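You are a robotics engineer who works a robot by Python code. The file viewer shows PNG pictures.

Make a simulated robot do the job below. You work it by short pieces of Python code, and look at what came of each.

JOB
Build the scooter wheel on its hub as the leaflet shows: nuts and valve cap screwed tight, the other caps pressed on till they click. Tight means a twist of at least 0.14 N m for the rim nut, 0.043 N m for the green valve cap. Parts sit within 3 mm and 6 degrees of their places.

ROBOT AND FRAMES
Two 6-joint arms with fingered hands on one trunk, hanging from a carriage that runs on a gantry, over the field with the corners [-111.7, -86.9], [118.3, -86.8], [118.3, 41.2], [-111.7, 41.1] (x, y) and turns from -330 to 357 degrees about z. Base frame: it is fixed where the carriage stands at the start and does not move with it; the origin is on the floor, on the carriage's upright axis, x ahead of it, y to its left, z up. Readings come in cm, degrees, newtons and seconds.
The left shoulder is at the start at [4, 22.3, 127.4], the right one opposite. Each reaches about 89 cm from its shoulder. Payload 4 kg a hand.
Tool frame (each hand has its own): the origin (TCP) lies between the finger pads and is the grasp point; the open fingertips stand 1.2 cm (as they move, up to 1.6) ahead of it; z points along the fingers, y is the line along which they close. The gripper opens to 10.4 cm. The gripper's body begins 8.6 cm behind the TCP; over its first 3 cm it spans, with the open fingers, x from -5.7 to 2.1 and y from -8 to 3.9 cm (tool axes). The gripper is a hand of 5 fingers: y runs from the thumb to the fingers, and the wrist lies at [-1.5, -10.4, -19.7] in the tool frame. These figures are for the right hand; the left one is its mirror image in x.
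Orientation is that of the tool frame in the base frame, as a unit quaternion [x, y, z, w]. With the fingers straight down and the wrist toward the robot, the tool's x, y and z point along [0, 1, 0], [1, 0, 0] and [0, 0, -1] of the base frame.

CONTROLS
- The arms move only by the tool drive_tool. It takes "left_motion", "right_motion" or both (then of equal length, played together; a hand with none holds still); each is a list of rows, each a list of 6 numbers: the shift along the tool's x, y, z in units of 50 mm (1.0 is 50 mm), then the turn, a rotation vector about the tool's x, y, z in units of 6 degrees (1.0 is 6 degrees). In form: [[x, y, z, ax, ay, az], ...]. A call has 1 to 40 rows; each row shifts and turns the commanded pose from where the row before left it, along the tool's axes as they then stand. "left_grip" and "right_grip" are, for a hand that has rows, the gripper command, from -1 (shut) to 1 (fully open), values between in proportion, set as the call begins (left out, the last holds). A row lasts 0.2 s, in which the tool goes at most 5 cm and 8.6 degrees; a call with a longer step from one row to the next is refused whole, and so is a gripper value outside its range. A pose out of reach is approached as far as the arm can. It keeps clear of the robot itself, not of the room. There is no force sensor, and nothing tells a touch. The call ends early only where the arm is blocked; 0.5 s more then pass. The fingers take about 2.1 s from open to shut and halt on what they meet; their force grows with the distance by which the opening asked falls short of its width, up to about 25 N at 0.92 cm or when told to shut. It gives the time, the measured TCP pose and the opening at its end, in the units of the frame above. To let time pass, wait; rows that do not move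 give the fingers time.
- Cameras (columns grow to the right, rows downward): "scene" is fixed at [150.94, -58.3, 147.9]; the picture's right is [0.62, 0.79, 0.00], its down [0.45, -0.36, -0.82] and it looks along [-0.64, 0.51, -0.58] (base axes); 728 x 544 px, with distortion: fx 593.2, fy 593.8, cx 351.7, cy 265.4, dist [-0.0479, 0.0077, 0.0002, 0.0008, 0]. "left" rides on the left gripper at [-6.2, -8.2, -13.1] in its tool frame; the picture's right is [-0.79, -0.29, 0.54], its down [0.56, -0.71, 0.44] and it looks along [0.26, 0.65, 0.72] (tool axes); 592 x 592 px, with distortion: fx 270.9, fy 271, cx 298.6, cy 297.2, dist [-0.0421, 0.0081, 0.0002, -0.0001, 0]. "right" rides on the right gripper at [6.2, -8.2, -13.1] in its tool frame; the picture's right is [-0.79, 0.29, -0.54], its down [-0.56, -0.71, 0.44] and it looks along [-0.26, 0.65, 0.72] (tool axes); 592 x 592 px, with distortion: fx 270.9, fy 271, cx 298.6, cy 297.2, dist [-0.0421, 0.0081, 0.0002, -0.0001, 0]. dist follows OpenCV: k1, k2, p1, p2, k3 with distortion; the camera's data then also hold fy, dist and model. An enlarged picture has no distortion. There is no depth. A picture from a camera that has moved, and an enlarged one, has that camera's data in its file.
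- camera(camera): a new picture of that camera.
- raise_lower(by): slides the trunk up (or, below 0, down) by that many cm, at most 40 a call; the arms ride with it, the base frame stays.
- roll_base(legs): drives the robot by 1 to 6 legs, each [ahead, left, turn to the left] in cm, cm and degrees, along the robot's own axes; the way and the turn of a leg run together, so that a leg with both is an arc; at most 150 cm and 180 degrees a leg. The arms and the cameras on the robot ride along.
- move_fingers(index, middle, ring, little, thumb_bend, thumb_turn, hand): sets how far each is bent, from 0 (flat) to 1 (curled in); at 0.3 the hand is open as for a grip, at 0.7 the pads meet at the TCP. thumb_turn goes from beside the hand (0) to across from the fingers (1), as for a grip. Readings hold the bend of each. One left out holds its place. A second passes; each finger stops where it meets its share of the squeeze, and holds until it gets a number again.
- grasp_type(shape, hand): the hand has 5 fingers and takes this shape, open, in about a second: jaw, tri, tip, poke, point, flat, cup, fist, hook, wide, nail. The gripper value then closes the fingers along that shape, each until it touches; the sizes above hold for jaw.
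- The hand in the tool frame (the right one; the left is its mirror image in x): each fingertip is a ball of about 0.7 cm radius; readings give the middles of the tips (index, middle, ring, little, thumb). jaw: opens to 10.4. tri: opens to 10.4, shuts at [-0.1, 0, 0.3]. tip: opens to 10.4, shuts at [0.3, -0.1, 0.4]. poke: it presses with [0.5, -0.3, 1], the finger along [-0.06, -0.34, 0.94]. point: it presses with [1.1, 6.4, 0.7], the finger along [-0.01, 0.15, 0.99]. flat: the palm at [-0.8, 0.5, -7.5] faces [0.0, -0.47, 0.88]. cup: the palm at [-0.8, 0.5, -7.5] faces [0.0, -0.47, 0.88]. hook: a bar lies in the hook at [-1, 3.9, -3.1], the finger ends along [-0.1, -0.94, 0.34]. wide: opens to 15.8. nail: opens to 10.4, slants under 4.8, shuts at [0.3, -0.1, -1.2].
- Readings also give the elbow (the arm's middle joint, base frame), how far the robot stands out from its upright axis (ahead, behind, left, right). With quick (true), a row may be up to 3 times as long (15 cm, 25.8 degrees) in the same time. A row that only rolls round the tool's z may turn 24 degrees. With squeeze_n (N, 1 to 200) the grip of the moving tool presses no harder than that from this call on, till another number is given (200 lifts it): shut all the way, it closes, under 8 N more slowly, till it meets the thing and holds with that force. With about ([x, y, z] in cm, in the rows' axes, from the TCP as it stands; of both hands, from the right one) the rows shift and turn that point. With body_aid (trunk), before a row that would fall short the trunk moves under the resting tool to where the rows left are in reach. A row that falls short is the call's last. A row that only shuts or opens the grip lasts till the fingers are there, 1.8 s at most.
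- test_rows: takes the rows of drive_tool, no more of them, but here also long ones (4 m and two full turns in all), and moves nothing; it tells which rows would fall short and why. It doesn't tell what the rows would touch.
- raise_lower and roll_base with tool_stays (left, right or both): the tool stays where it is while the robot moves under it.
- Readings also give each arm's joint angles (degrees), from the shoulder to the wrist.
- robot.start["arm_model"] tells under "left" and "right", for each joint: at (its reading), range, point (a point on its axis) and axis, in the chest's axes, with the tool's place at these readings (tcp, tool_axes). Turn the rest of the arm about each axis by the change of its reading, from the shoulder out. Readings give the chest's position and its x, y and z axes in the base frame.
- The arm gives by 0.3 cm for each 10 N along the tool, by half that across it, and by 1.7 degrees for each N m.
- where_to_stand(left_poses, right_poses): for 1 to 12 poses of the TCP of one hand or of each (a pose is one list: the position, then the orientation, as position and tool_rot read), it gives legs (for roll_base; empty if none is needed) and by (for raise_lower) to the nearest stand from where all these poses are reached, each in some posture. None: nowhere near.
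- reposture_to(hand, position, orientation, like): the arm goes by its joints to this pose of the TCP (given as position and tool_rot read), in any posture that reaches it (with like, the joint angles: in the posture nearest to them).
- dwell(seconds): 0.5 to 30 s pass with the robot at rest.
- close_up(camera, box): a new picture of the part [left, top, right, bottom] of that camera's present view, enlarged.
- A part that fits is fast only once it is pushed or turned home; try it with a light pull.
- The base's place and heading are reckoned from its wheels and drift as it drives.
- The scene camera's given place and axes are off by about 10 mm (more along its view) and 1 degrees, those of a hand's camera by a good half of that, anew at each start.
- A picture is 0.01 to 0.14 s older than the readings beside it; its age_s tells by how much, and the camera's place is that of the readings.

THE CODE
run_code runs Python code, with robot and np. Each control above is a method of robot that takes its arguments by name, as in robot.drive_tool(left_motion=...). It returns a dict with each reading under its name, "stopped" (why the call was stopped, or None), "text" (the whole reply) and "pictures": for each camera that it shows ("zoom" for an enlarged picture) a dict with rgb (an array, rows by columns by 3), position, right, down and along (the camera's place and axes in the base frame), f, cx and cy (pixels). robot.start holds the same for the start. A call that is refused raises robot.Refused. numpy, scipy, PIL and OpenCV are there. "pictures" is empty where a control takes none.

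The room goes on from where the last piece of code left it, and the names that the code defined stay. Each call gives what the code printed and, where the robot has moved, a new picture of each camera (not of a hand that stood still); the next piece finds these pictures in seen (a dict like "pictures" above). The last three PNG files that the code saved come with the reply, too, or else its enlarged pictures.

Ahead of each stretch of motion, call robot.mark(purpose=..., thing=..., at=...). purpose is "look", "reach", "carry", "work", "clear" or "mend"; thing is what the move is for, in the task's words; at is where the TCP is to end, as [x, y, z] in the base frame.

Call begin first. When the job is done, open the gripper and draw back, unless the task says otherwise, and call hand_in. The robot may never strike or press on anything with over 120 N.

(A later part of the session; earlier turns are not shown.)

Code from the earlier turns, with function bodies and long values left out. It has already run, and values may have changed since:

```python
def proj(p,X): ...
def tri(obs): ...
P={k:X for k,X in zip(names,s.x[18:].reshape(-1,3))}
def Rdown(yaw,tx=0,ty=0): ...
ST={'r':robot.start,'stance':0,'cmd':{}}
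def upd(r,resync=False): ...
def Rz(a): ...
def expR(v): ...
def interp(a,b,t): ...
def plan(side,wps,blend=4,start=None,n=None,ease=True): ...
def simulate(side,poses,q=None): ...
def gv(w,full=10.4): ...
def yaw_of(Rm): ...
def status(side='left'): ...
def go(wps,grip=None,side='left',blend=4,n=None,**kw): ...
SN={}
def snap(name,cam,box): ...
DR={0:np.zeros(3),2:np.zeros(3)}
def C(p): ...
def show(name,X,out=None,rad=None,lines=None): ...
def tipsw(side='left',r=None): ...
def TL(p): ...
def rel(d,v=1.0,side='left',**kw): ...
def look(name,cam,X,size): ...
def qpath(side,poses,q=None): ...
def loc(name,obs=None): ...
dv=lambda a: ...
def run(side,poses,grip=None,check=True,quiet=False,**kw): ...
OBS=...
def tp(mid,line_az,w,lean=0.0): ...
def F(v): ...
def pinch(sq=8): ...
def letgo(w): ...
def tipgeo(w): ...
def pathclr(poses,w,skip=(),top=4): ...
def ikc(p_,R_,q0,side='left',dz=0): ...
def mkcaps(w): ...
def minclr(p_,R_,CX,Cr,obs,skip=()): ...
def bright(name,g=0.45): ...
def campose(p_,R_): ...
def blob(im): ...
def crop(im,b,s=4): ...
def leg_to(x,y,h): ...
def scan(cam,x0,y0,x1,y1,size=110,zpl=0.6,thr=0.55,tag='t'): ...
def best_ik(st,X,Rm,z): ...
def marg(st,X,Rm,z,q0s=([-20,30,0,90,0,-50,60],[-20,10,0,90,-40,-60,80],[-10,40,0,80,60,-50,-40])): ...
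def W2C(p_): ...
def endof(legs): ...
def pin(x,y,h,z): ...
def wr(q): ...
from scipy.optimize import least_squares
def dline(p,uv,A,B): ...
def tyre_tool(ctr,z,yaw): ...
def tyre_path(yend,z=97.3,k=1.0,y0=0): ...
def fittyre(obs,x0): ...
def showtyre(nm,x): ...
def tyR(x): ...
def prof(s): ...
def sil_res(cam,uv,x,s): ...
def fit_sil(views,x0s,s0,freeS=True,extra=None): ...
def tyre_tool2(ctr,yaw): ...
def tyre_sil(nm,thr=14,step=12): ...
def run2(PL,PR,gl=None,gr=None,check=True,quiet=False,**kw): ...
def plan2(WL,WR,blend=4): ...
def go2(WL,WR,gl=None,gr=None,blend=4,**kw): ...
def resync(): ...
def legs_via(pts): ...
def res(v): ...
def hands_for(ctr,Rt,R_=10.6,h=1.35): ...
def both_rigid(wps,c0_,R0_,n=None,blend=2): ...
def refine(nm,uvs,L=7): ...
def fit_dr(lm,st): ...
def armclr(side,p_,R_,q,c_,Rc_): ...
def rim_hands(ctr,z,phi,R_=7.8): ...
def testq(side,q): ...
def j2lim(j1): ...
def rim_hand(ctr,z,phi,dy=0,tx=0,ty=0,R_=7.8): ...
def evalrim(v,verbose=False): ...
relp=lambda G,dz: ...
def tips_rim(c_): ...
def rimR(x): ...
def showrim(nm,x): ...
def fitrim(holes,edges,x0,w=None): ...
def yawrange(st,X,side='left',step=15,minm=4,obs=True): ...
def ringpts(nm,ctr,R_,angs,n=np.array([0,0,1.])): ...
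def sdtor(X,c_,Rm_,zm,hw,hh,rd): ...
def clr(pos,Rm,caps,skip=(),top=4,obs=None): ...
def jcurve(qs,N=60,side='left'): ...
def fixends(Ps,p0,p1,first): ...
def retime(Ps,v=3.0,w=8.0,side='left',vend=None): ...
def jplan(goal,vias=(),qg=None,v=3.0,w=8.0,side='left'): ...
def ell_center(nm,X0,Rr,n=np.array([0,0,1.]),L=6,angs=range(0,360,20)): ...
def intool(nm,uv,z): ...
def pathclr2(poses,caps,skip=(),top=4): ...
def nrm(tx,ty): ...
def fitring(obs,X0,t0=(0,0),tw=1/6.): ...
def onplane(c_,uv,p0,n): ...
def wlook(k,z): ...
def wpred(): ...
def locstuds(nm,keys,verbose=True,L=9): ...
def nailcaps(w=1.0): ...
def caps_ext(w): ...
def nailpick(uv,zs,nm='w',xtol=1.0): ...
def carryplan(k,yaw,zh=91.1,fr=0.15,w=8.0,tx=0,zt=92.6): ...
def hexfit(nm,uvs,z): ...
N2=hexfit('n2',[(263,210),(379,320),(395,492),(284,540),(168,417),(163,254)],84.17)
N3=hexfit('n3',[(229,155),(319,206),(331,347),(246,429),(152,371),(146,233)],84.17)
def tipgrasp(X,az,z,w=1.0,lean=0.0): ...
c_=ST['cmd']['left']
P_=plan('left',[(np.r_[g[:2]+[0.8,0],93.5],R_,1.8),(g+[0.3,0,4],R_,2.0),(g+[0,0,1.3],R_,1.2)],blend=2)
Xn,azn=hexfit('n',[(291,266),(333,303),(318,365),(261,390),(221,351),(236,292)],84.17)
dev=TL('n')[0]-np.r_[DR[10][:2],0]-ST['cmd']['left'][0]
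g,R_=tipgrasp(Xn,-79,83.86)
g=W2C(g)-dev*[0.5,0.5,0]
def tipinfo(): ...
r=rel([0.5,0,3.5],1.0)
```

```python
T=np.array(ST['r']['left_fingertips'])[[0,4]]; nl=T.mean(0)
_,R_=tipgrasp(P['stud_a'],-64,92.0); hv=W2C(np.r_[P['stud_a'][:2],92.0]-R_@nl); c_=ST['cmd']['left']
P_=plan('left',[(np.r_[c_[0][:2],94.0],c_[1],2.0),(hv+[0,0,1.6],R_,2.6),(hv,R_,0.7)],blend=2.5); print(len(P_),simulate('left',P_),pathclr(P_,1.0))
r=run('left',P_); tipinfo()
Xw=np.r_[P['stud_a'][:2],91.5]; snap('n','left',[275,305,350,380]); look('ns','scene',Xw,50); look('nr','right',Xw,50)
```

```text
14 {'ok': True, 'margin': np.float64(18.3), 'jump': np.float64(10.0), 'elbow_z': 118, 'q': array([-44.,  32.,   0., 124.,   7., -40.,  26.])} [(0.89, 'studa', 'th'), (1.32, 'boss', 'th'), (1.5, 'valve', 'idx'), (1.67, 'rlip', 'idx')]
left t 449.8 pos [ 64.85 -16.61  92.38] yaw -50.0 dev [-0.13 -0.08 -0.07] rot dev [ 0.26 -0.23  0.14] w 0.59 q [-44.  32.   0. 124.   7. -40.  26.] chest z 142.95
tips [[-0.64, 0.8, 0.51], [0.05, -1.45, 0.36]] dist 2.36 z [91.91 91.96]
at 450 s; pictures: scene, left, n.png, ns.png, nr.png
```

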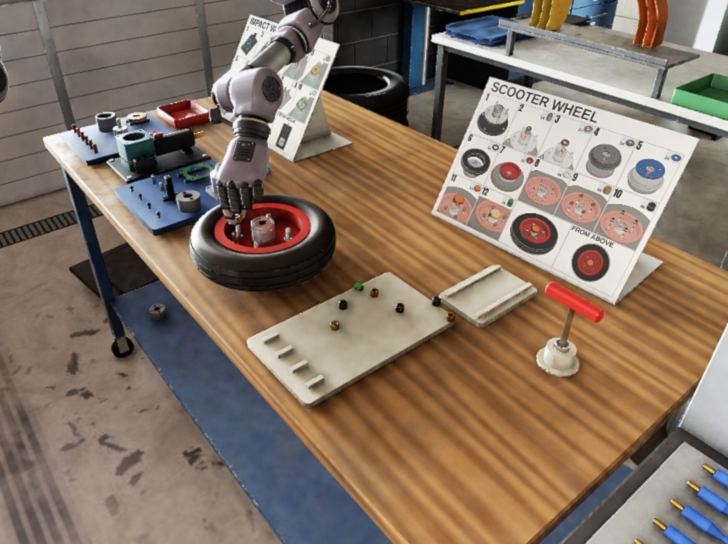

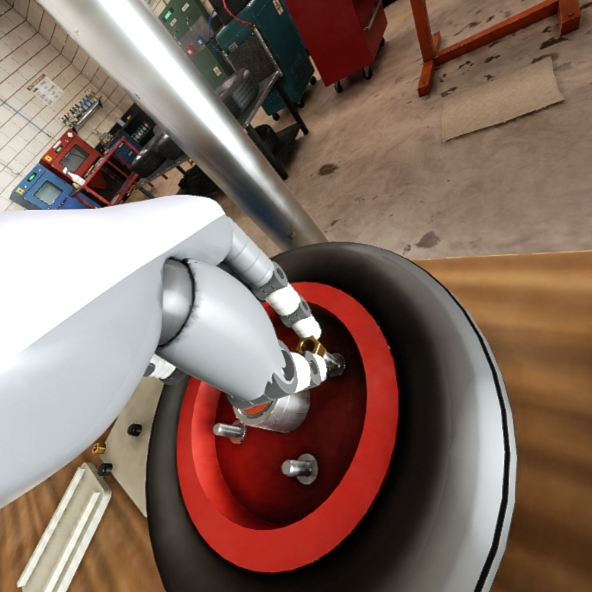

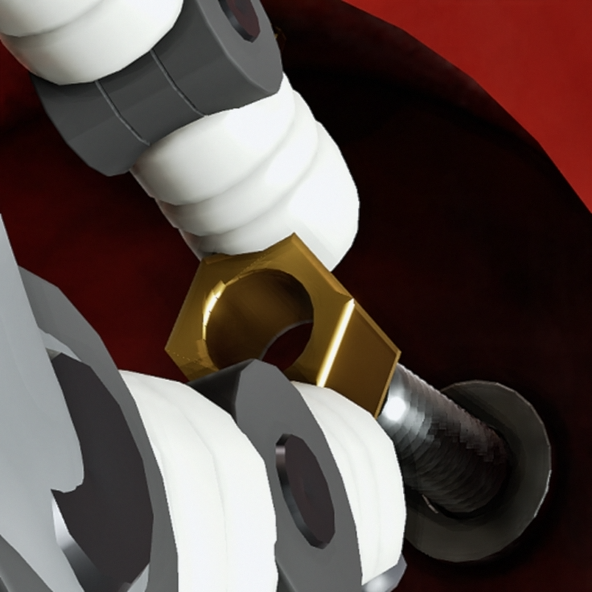

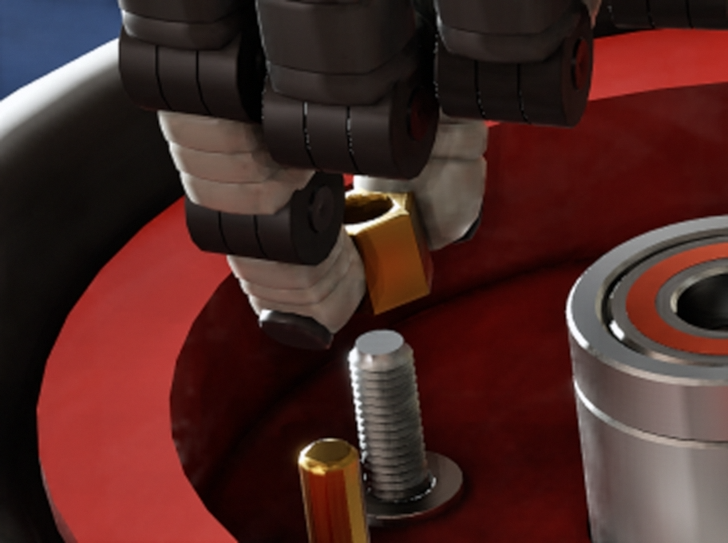

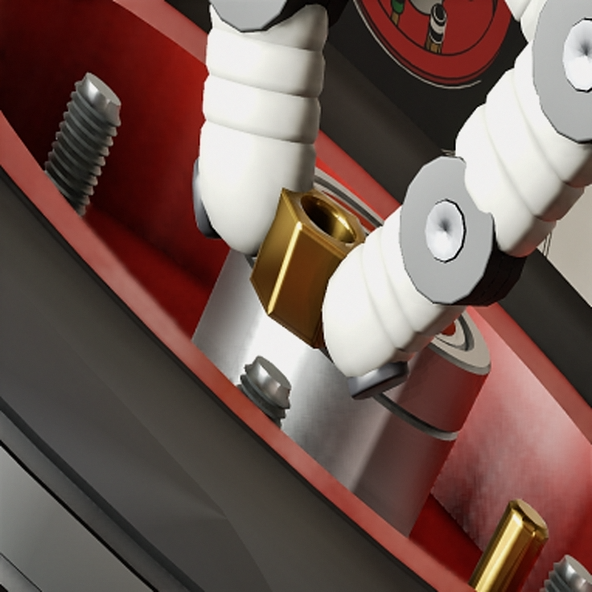

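```python
NH=1.15
def nutverts(x,Rr=0.745):
    R_=expR(np.radians([x[3],x[4],0]))@Rz(x[5]); V=np.array([np.r_[Rr*dv(60*i)[:2],h] for h in (0,NH) for i in range(6)]); return x[:3]+V@R_.T
def fitnut(obs,X0,verbose=True):
    best=None
    for sp in range(0,60,10):
        def res(x):
            V=nutverts(x); r=[]
            for nm,lev,uv in obs:
                U=proj(C(SN[nm]),V[6:] if lev else V[:6])-uv; r+=list(U[np.argmin((U**2).sum(1))])
            return np.r_[r,x[3:5]/8]
        s=least_squares(res,np.r_[X0,0,0,sp],loss='soft_l1',f_scale=2)
        if best is None or s.cost<best.cost: best=s
    if verbose: print('nut',best.x.round(2),best.fun.round(0))
    return best.x
def shownut(nm,x,extra=()):
    V=nutverts(x); show(nm,[x[:3]]+list(extra),out=nm+'o',lines=[V[[0,1,2,3,4,5,0]],V[[6,7,8,9,10,11,6]]]+[V[[i,i+6]] for i in range(6)])
def fixcam(nm,X,uv):
    """shift the picture's principal point so that landmark X falls on uv"""
    d=np.array(uv)-proj(C(SN[nm]),X)[0]; SN[nm]['cx']+=d[0]; SN[nm]['cy']+=d[1]; print(nm,'shift',d.round(1))
fixcam('nr',P['stud_a'],(273,372)); fixcam('ns',P['stud_a'],(380,342))
snap('nb','left',[200,410,330,500]); show('nb',[P['stud_b'],P['stud_c']],out='nbo')
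obs=[('n',1,(294,234)),('n',1,(354,299)),('n',1,(165,349)),('n',0,(400,352)),('nr',1,(283,188)),('nr',1,(299,222)),('nr',0,(250,275)),('nr',0,(268,314)),('ns',1,(357,233)),('ns',1,(410,212)),('ns',0,(374,316)),('ns',0,(428,293))]
xn=fitnut(obs,np.r_[P['stud_a'][:2],91.3]); print(xn[:3]-P['stud_a'])
for n in ('n','nr'): shownut(n,xn,[P['stud_a']])
```

```text
nr shift [ 8.1 -3.4]
ns shift [-3.6 -0.5]
nut [ 64.59 -16.38  91.27   2.3  -10.11  27.16] [-0. -2. -1. -1. -1. -0.  2.  1. -2. -7.  0. -5.  0.  6. -1.  2. -2. -1. -0. -0.  3.  0.  3.  3.  0. -1.]
[0.03 0.09 0.7 ]
at 450 s; pictures: nbo.png, no.png, nro.png
```

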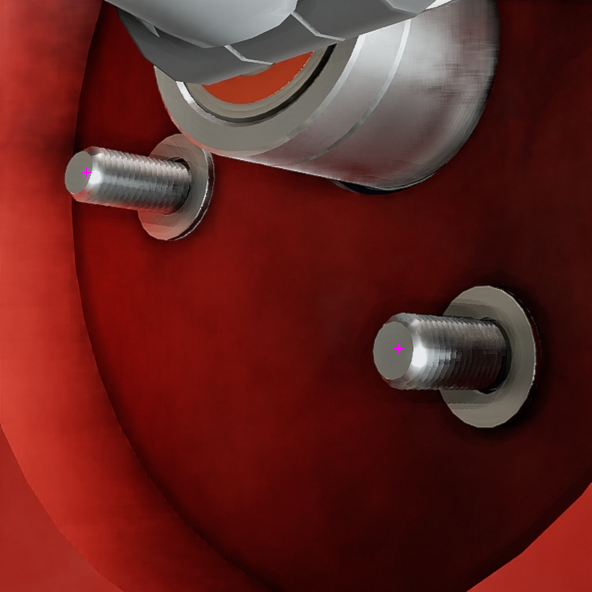

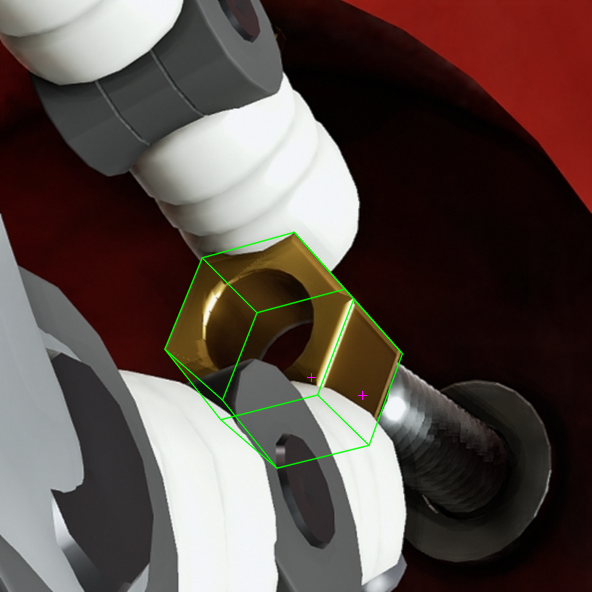

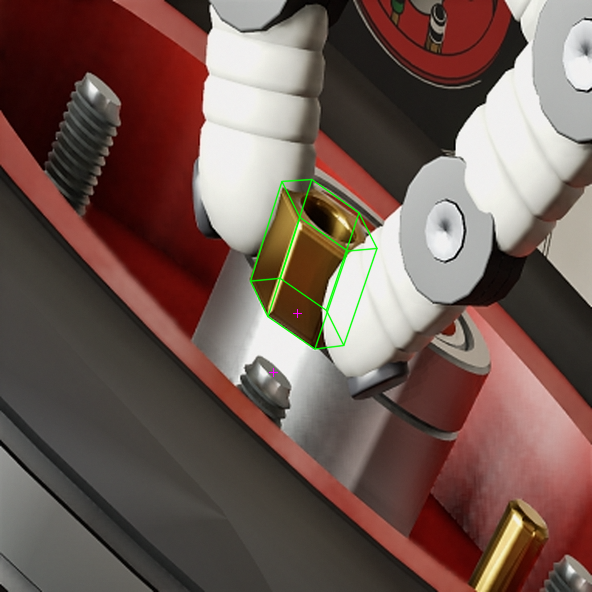

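```python
NH=1.1
loc('nb',[(P['stud_b'],(393,350)),(P['stud_c'],(79,172))])
xn=fitnut(obs,np.r_[P['stud_a'][:2],91.3]); print(xn[:3]-P['stud_a'])
def level_pose(xn,target,nm='n',gain=1.0):
    """commanded pose that brings the held part (bottom centre xn[:3], tilt xn[3:5]) upright to target"""
    c_=ST['cmd']['left']; Q=expR(-gain*np.radians([xn[3],xn[4],0])); X=xn[:3]-np.r_[DR[ST['stance']][:2],0]; T_=np.array(target)-np.r_[DR[ST['stance']][:2],0]
    return T_+Q@(c_[0]-X),Q@c_[1]
p1,R1=level_pose(xn,np.r_[P['stud_a'][:2],90.8]); print(clr(p1-[0,0,1.0],R1,caps_ext(1.0),skip=('studa',)))
r=go([(p1+[0,0,0.15],R1,0.3,3),(p1,R1,0.2)],blend=0.05); tipinfo()
snap('n','left',[275,305,350,380]); look('ns','scene',Xw,50); look('nr','right',Xw,50)
```

```text
loc [-0.   -0.02 -0.1  -0.03  0.05  0.02] res px [-0.5 -0.4  0.9  0.6]
nut [ 64.55 -16.38  91.28   2.75 -10.24  27.54] [-1. -2. -1. -1. -2.  0. -1. -0. -5. -4. -3. -2. -2.  4. -2.  1. -3.  1. -2.  1.  2. -1.  1.  1.  0. -1.]
[-0.01  0.1   0.71]
[(0.24, 'valve', 'idx'), (0.9, 'rlip', 'idx'), (1.23, 'boss', 'th'), (1.29, 'valveh', 'idx')]
left t 451.1 pos [ 65.19 -16.62  91.86] yaw -50.0 dev [-0.01 -0.05 -0.02] rot dev [-0.14  0.23  0.1 ] w 0.59 q [-44.  42.   0. 122.  24. -37.  29.] chest z 142.94
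tips [[-0.64, 0.8, 0.51], [0.05, -1.45, 0.36]] dist 2.36 z [91.45 91.55]
at 451 s; pictures: scene, left, n.png, ns.png, nr.png
```

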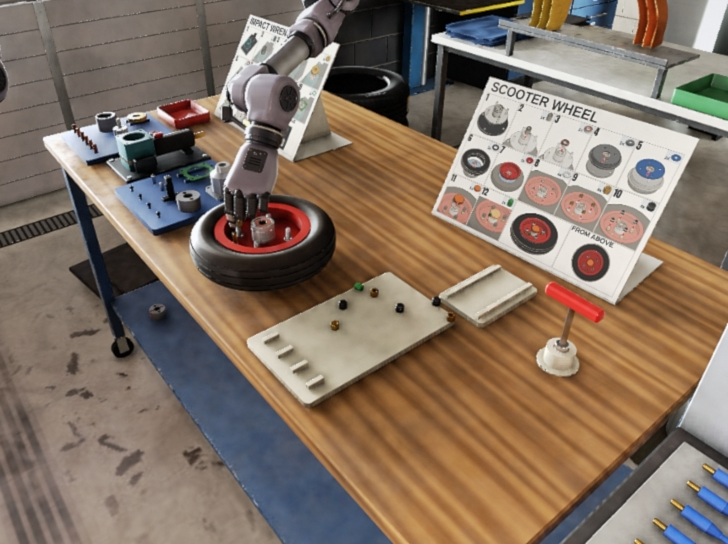

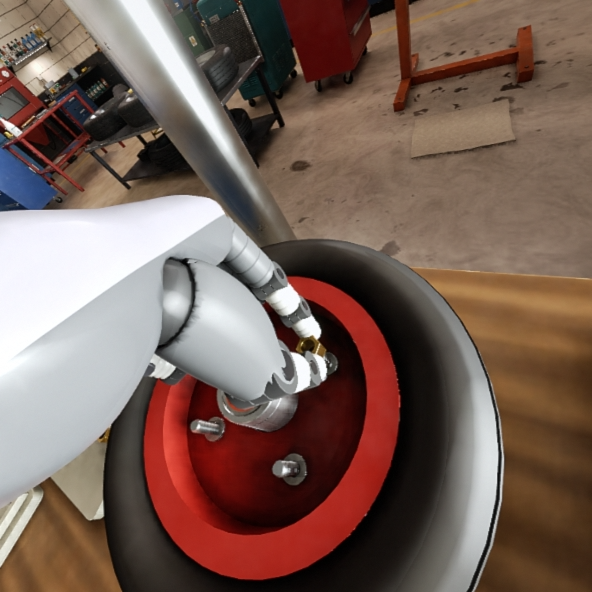

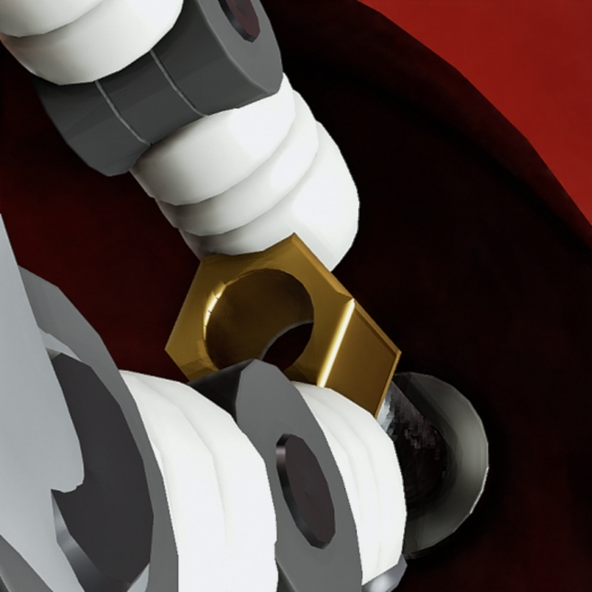

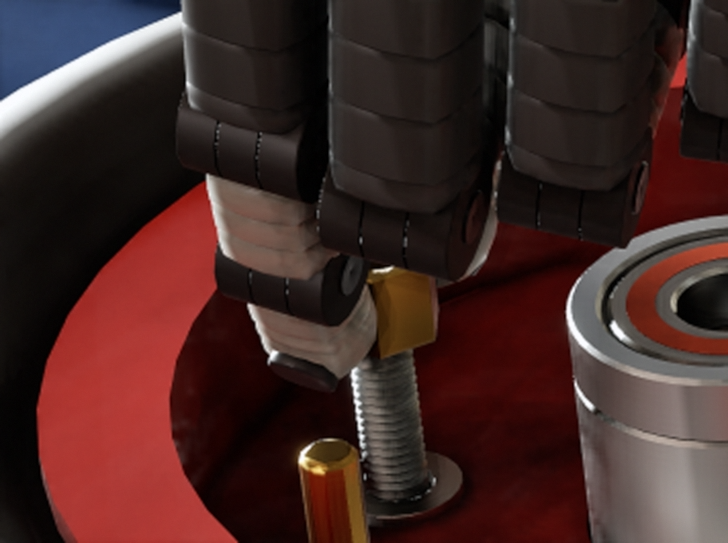

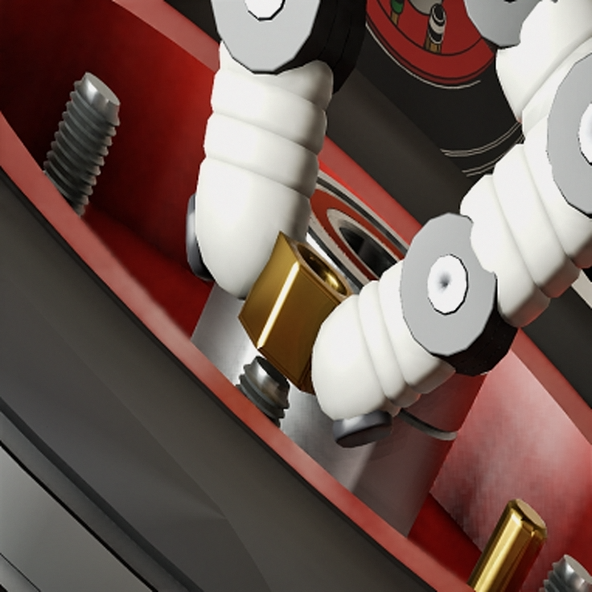

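```python
fixcam('nr',P['stud_a'],(272,372)); SN['ns']['cx']-=3.6; SN['ns']['cy']-=0.5
snap('nb','left',[180,400,320,500]); locstuds('nb',['stud_b','stud_c'],L=10)
obs=[('n',1,(294,234)),('n',1,(354,299)),('n',1,(165,349)),('n',0,(400,352)),('nr',1,(280,232)),('nr',1,(298,263)),('nr',0,(239,316)),('nr',0,(257,346)),('ns',1,(376,282)),('ns',0,(381,358)),('ns',0,(435,339))]
xn=fitnut(obs,np.r_[P['stud_a'][:2],90.8]); d=xn[:3]-P['stud_a']; print(d)
if np.linalg.norm(d[:2])<0.14:
    c_=ST['cmd']['left']; dd=np.r_[-d[:2]*0.7,0]
    r=go([(c_[0]+dd+[0,0,-0.1],c_[1],0.2),(c_[0]+dd+[0,0,-(d[2]+0.55)],c_[1],0.2)],blend=0.05); tipinfo()
    snap('n','left',[275,305,350,380]); look('ns','scene',Xw,50); look('nr','right',Xw,50)
```

```text
nr shift [ 8.2 -3.1]
stud_b [0.07 0.03 0.  ] 4.3 [414.6 366.7]
stud_c [0.14 0.07 0.  ] 1.1 [ 65.  188.3]
loc [-0.04 -0.02 -0.1  -0.03  0.05 -0.08] res px [-0.7  0.6  1.3 -0.6]
nut [ 64.61 -16.4   90.77  -0.44  -0.01  27.55] [-0. -2. -0. -1. -1.  0. -1. -1. -5. -7. -4. -5. -3. -0. -3.  2. -3.  1.  1.  1.  1.  2. -0. -0.]
[0.05 0.07 0.19]
left t 452.4 pos [ 65.11 -16.59  91.1 ] yaw -50.0 dev [-0.05  0.03 -0.03] rot dev [0.04 0.05 0.1 ] w 0.59 q [-42.  40.   0. 121.  25. -37.  26.] chest z 142.94
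tips [[-0.64, 0.8, 0.51], [0.05, -1.45, 0.36]] dist 2.36 z [90.68 90.79]
at 452 s; pictures: scene, left, n.png, ns.png, nr.png
```

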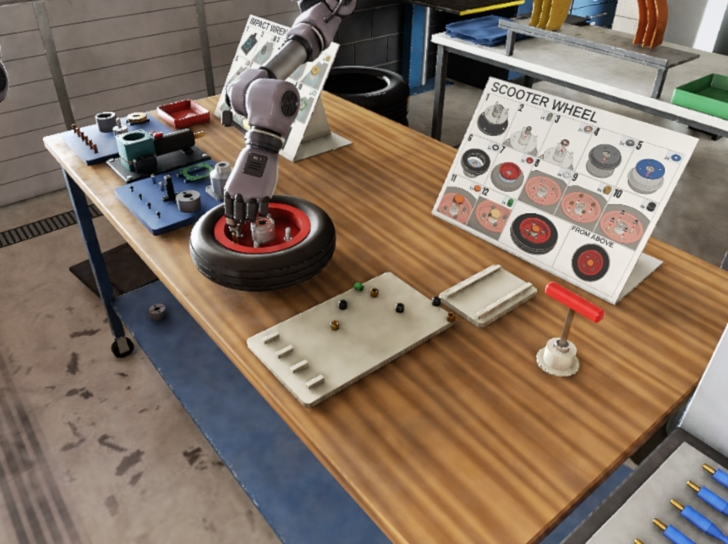

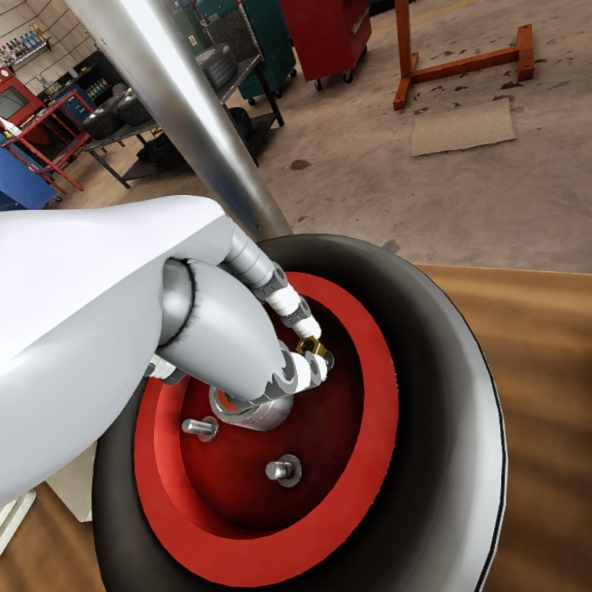

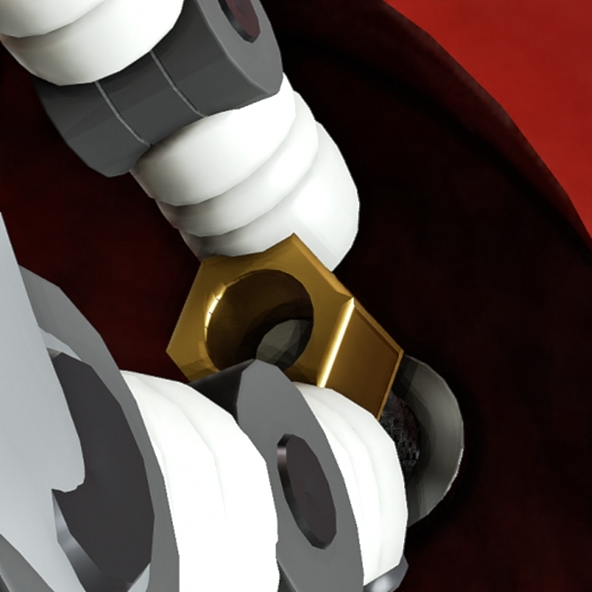

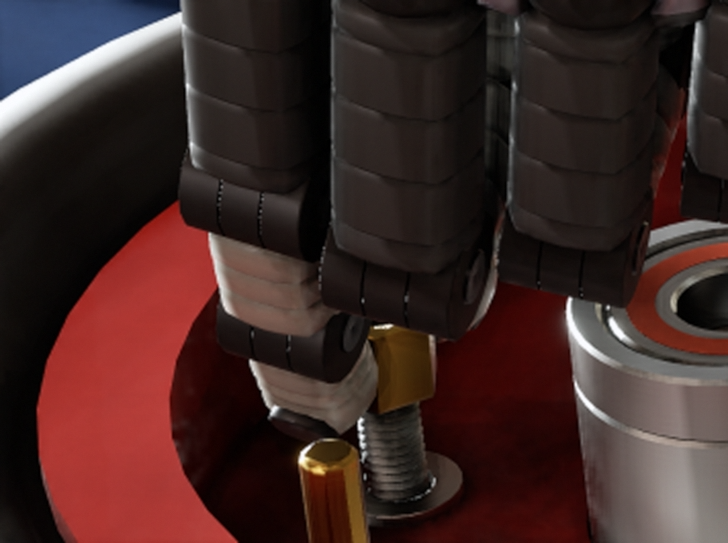

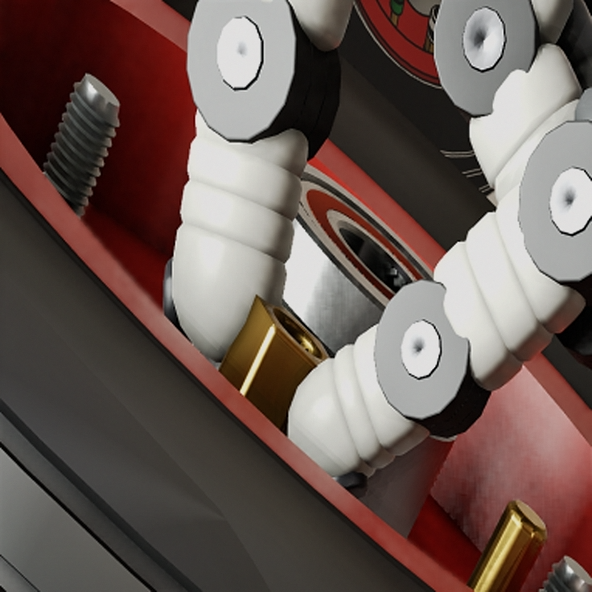

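```python
robot.mark(purpose='clear',thing='brass nut',at=F(ST['cmd']['left'][0]+[0,0,3]))
letgo(2.1); tipinfo()
snap('n','left',[275,305,365,395]); look('ns','scene',Xw-[0,0,1.5],50)
```

```text
tips [[-0.64, 1.67, 0.3], [0.08, -1.74, 0.28]] dist 3.49 z [90.87 90.89]
at 454 s; pictures: scene, left, n.png, ns.png
```

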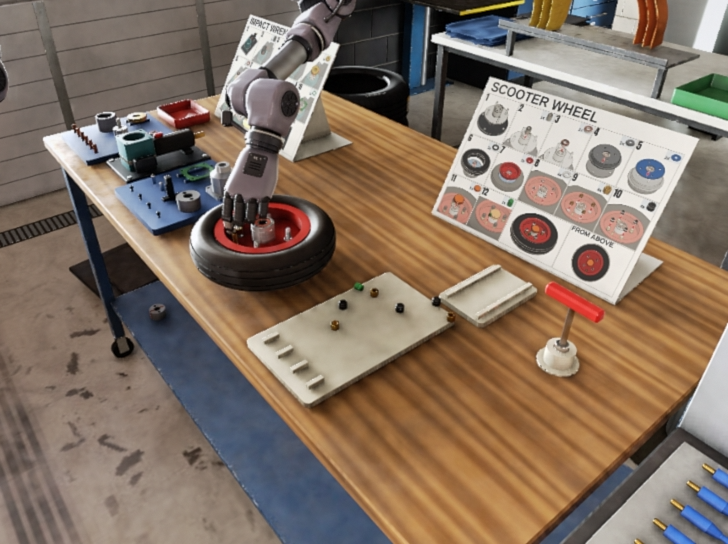

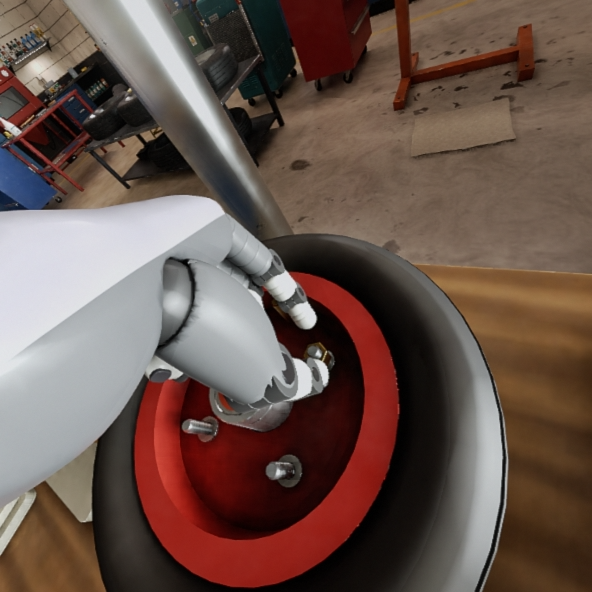

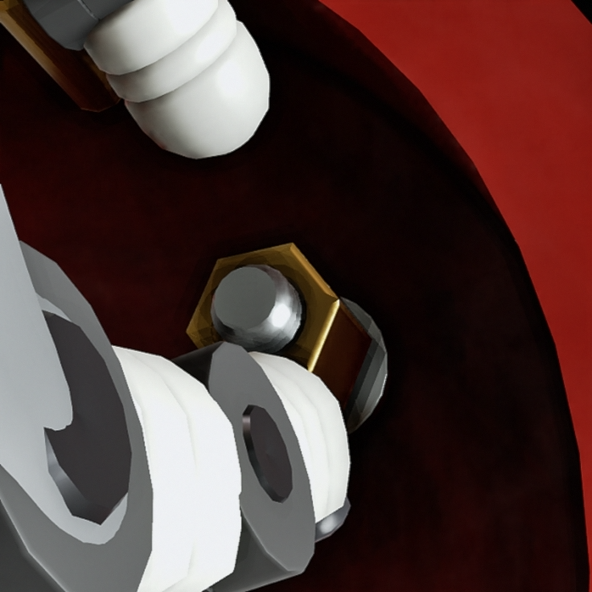

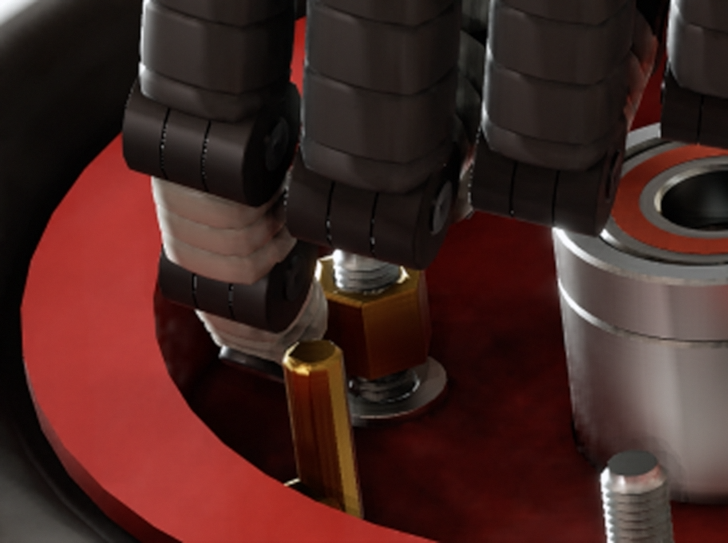

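```python
xa=fitnut([('n',1,(218,258)),('n',1,(292,243)),('n',1,(338,298)),('n',1,(187,331)),('n',0,(372,340))],np.r_[P['stud_a'][:2],89.0]); print(tri([(C(SN['n']),(262,312)),(dict(C(SN['ns'])),(369,272))]))
OBS.pop('nut2',None); OBS['nuta']=('c',P['stud_a'][:2].copy(),0.75,88.4,90.15)
def reach_nut(N,az,name,via=None,zs=83.03,w0=3.0,h=1.3):
    g,R_=tipgrasp(N,az,zs+0.84); g=W2C(g); c_=ST['cmd']['left']
    Rm_=interp(c_,(g,R_),0.7)[1]
    W_=[(np.r_[c_[0][:2],94.2],interp(c_,(g,R_),0.05)[1],1.6),(np.r_[g[:2]*0.75+c_[0][:2]*0.25,94.0] if via is None else via,Rm_,3.5,8.4),(g+[0,0,h+2.2],R_,3,8.4),(g+[0,0,h],R_,1.0)]
    P_=plan('left',W_,blend=2.5); print(len(P_),simulate('left',P_),pathclr(P_,w0,top=5),clr(g,R_,caps_ext(w0),skip=(name,'tray','table'),top=2),ikc(g,R_,simulate('left',P_)['q'])[:2]); return P_,g,R_
P_,g,R_=reach_nut(N3[0],-59,'nut3')
robot.mark(purpose='reach',thing='brass nut',at=F(g))
r=run('left',P_,grip=gv(3.0),squeeze_n=8)
snap('n','left',[265,290,375,400]); look('ns','scene',np.r_[P['stud_a'][:2],89.5],40)
```

```text
nut [ 64.61 -16.45  88.99   0.68   0.41  25.14] [ 0.  1.  0. -1. -0.  0. -1. -0. -0. -0.  0.  0.]
(array([ 64.59, -16.5 ,  90.15]), [0.02, 0.02])
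14 {'ok': True, 'margin': np.float64(19.6), 'jump': np.float64(8.8), 'elbow_z': 117, 'q': array([ -3.,  40.,   0.,  72.,  52., -35., -14.])} [(0.63, 'valve', 'idx'), (0.7, 'rlip', 'idx'), (0.88, 'nut3', 'th'), (1.1, 'studa', 'th'), (1.13, 'nuta', 'th')] [(1.02, 'cap1', 'th'), (5.05, 'rib91', 'idx')] (array([ -1.34,  38.95,   0.  ,  68.98,  53.21, -34.17, -17.25]), np.True_)
left t 457.3 pos [ 91.01 -14.31  85.5 ] yaw -45.2 dev [-0.09  0.03  0.02] rot dev [-0.08 -0.01 -0.04] w 2.91 q [ -3.  40.   0.  73.  52. -35. -14.] chest z 142.95
at 457 s; pictures: scene, left, n.png, ns.png
```

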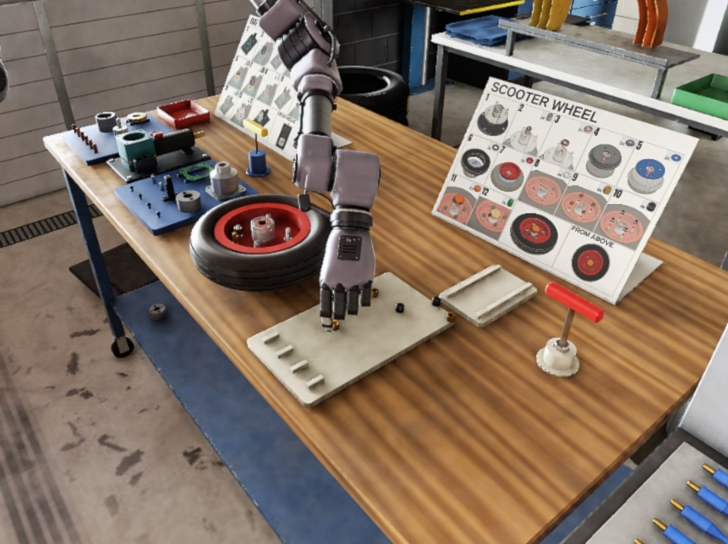

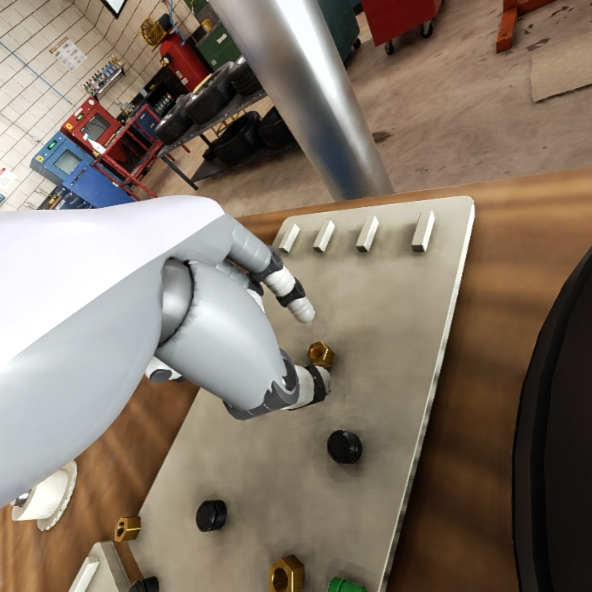

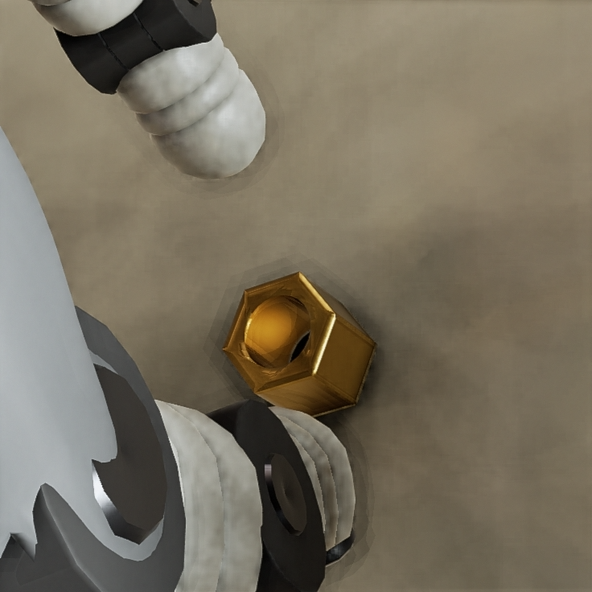

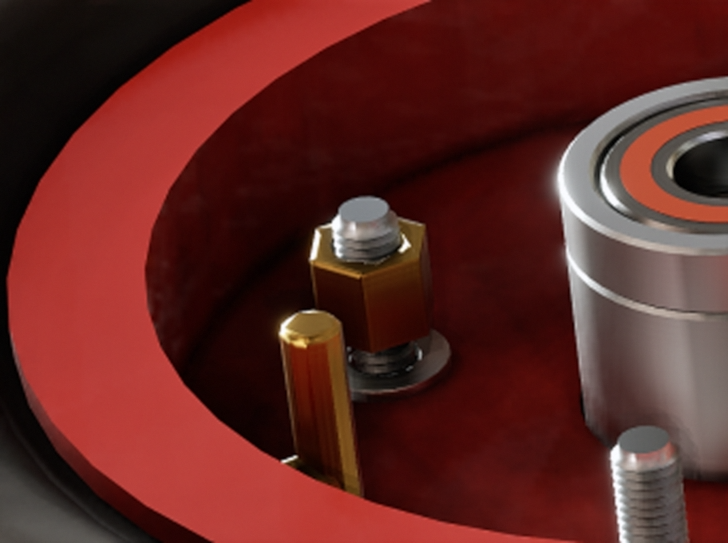

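```python
def tipgeo(w): return [-0.57-0.055*w,w/2+0.33,0.48],[0.03,-(w/2+0.93),0.35]
def nutpick(uvs,az,zs=83.03,sq=8):
    Xn,azn=hexfit('n',uvs,zs+1.12); dev=TL('n')[0]-np.r_[DR[ST['stance']][:2],0]-ST['cmd']['left'][0]
    g,R_=tipgrasp(Xn,az,zs+0.80); g=W2C(g)-dev*[0.5,0.5,0]
    go([(g,R_,0.6)]); pinch(sq); tipinfo()
def nutcarry(k,az,zb=91.75,via=None,first=None):
    T=np.array(ST['r']['left_fingertips'])[[0,4]]; nl=T.mean(0)
    _,R_=tipgrasp(P[k],az,92.0); hv=W2C(np.r_[P[k][:2],zb]-R_@nl); c_=ST['cmd']['left']
    W_=[(c_[0]+[0,0,2.5],c_[1],1.2),(np.r_[c_[0][:2]*0.8+hv[:2]*0.2,94.0] if via is None else via,interp(c_,(hv,R_),0.4)[1],2.4,8.4),(hv+[0,0,1.8],R_,2.6,8.4),(hv,R_,0.6)]
    P_=plan('left',W_,blend=2.5); print(len(P_),simulate('left',P_),pathclr(P_[3:],1.0)); return P_
nutpick([(299,272),(336,314),(313,372),(256,391),(222,348),(245,290)],-59)
OBS.pop('nut3',None)
robot.mark(purpose='carry',thing='brass nut',at=F(np.r_[P['stud_c'][:2],91]))
P_=nutcarry('stud_c',-74); r=run('left',P_); tipinfo()
Xw=np.r_[P['stud_c'][:2],91.3]; snap('n','left',[275,305,350,380]); look('ns','scene',Xw,50); look('nr','right',Xw,50)
```

```text
n [ 90.69 -14.35  84.15] R [0.72 0.75 0.72 0.73 0.75 0.74] flat normal az 0.9
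left t 458.6 pos [ 91.13 -14.48  84.29] yaw -42.8 dev [-0.03 -0.21  0.03] rot dev [0.16 0.02 0.02] w 2.94 q [ -2.  39.   0.  70.  50. -33. -13.] chest z 142.95
left t 460.3 pos [ 91.04 -14.27  84.13] yaw -42.8 dev [-0.12  0.   -0.13] rot dev [ 0.06 -0.03  0.02] w 0.76 q [ -2.  39.   0.  70.  50. -33. -13.] chest z 142.94
tips [-0.6, 1.02, 0.36] [0.06, -1.1, 0.27]
tips [[-0.6, 1.02, 0.36], [0.06, -1.1, 0.27]] dist 2.22 z [83.83 83.8 ]
15 {'ok': False, 'at': array([ 74.07, -10.51,  93.89]), 'q': array([-58.,  68.,   0., 107.,  -6.,  -9.,  68.])} [(0.7, 'studc', 'th'), (1.21, 'rlip', 'th'), (1.58, 'boss', 'idx'), (1.58, 'tyre', 'th')]
Traceback (most recent call last):
  File "code295", line 14, in <module>
    P_=nutcarry('stud_c',-74); r=run('left',P_); tipinfo()
                                 ~~~^^^^^^^^^^^
  File "code90", line 5, in run
    if not s['ok']: raise RuntimeError('IK fails %s'%s)
                    ^^^^^^^^^^^^^^^^^^^^^^^^^^^^^^^^^^^
RuntimeError: IK fails {'ok': False, 'at': array([ 74.07, -10.51,  93.89]), 'q': array([-58.,  68.,   0., 107.,  -6.,  -9.,  68.])}
at 460 s; pictures: scene, left
```

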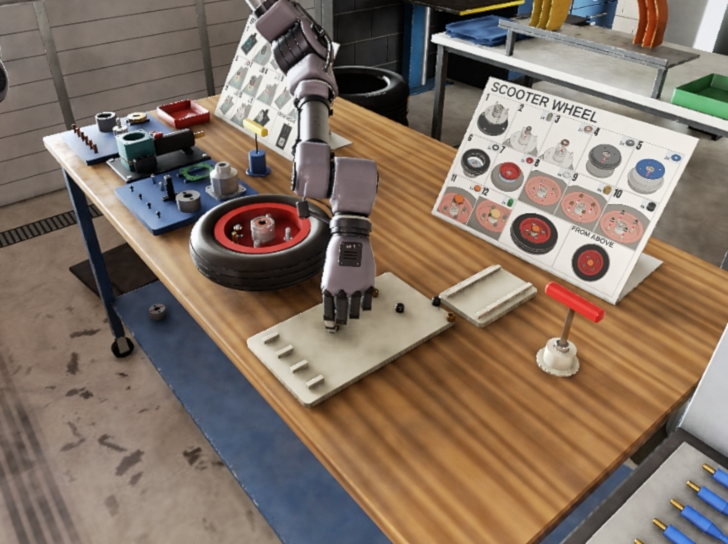

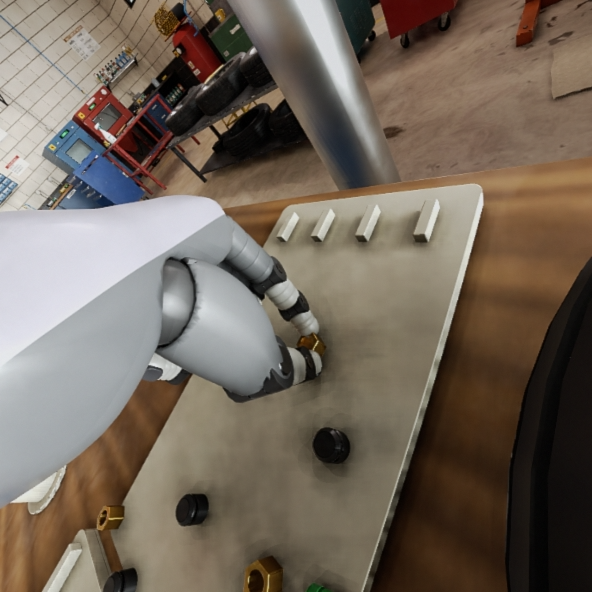

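```python
r=upd(robot.raise_lower(by=6.5)); resync(); status('left'); tipinfo()
T=np.array(ST['r']['left_fingertips'])[[0,4]]; nl=T.mean(0)
_,R_=tipgrasp(P['stud_c'],-72,92.0); hv=W2C(np.r_[P['stud_c'][:2],91.8]-R_@nl); c_=ST['cmd']['left']
P_=plan('left',[(np.r_[c_[0][:2]*0.75+hv[:2]*0.25,94.0],interp(c_,(hv,R_),0.2)[1],2.4,8.4),(hv+[0,0,1.8],R_,2.6,8.4),(hv,R_,0.6)],blend=2.5); print(len(P_),simulate('left',P_),pathclr(P_,1.0),[q.round()[5] for q,ok in qpath('left',P_)])
r=run('left',P_); tipinfo()
Xw=np.r_[P['stud_c'][:2],91.3]; snap('n','left',[275,305,350,380]); look('ns','scene',Xw,50); look('nr','right',Xw,50)
```

```text
left t 461.6 pos [ 91.09 -14.38  90.79] yaw -42.8 dev [-0.07 -0.02 -0.02] rot dev [ 0.02 -0.01 -0.02] w 0.85 q [ -2.  39.   0.  70.  50. -33. -13.] chest z 149.44
tips [[-0.59, 1.15, 0.42], [0.06, -1.2, 0.3]] dist 2.44 z [90.44 90.43]
12 {'ok': True, 'margin': np.float64(20.9), 'jump': np.float64(7.1), 'elbow_z': 123, 'q': array([-43.,  43.,   0., 104.,  29., -18.,  11.])} [(0.78, 'studc', 'th'), (1.29, 'rlip', 'th'), (1.63, 'tyre', 'th'), (1.64, 'boss', 'idx')] [np.float64(-33.0), np.float64(-32.0), np.float64(-31.0), np.float64(-28.0), np.float64(-26.0), np.float64(-24.0), np.float64(-21.0), np.float64(-19.0), np.float64(-17.0), np.float64(-18.0), np.float64(-18.0), np.float64(-18.0)]
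left t 464.5 pos [71.18 -9.83 92.04] yaw -55.6 dev [-0.06  0.04 -0.12] rot dev [-0.03 -0.07  0.17] w 0.93 q [-43.  43.   0. 104.  28. -18.  11.] chest z 149.44
tips [[-0.56, 0.97, 0.39], [0.06, -1.2, 0.3]] dist 2.26 z [91.71 91.67]
at 464 s; pictures: scene, right, left, n.png, ns.png, nr.png
```

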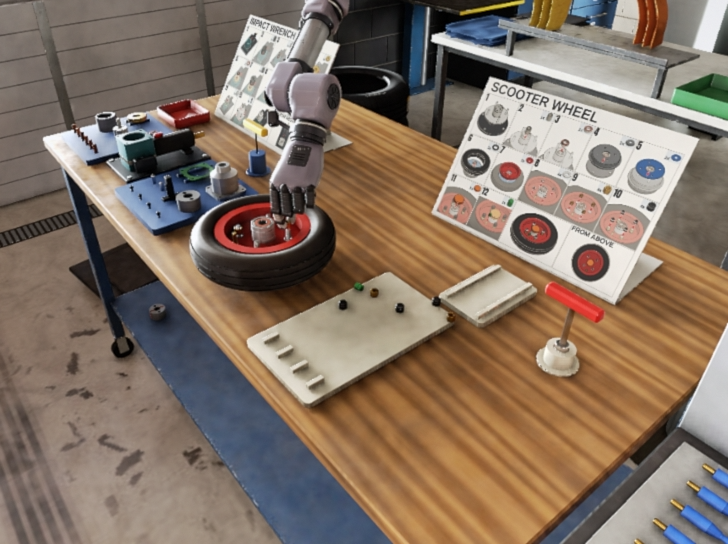

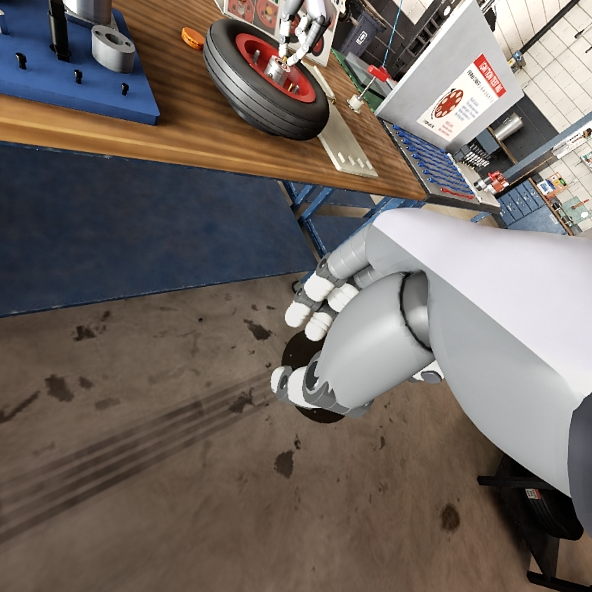

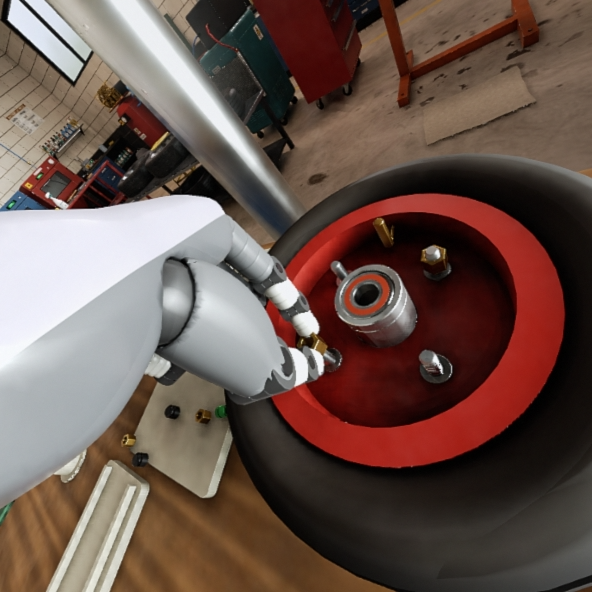

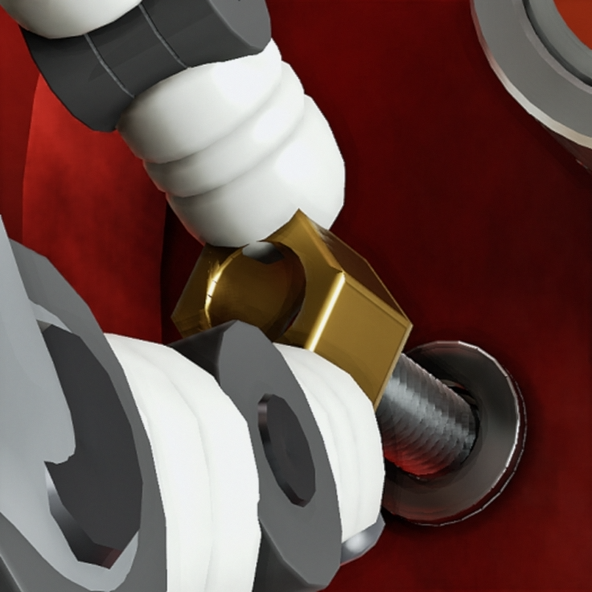

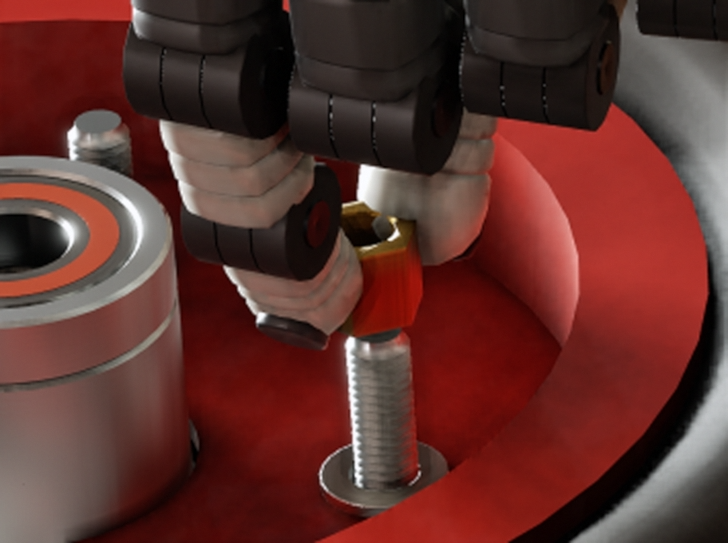

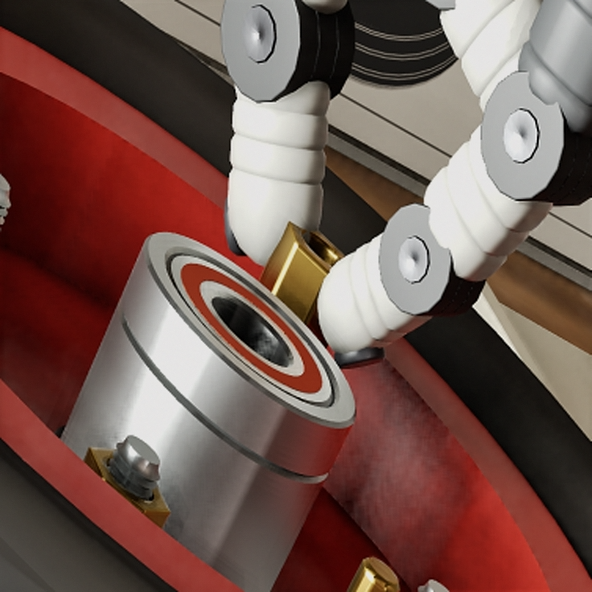

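```python
fixcam('nr',P['stud_a'],(143,449)); fixcam('ns',P['stud_b'],(98,121))
snap('nb','left',[320,230,470,400]); locstuds('nb',['stud_b','stud_d','stud_a'],L=10)
obs=[('n',1,(300,209)),('n',1,(345,271)),('n',1,(171,318)),('n',1,(207,244)),('n',0,(413,326)),('n',0,(377,408)),('nr',1,(290,221)),('nr',1,(301,246)),('ns',1,(359,253)),('ns',1,(405,246)),('ns',1,(415,224)),('ns',0,(358,338)),('ns',0,(412,325)),('ns',0,(422,294))]
xn=fitnut(obs,np.r_[P['stud_c'][:2],91.0]); print(xn[:3]-P['stud_c'])
for n in ('n','ns','nr'): shownut(n,xn,[P['stud_c']])
```

```text
nr shift [11.4 -7.5]
ns shift [-2.1 -1.2]
stud_b [ 0.07 -0.02  0.  ] 3.1 [404.4 434.7]
stud_d [ 0.16 -0.05  0.  ] 1.0 [ 82.9 120.3]
stud_a [ 0.05 -0.06  0.  ] 3.1 [420.2  68.9]
loc [-0.05 -0.01 -0.09  0.01 -0.   -0.01] res px [ 0.4  0.2  1.9 -0.5 -1.4  0.3]
nut [70.82 -9.98 90.77 -1.5  -1.9  77.92] [ -5.  -5.   1.  -1.   0.   2.   3. -14.  -0.  -5.  -0.   4.  -5.  -0.  -7.  -2.  -7.   6.   5.   0.   4.  -7.  -1.   0.   2.   0.   2.   2.  -0.
  -0.]
[-0.21  0.03  0.21]
at 464 s; pictures: no.png, nso.png, nro.png
```

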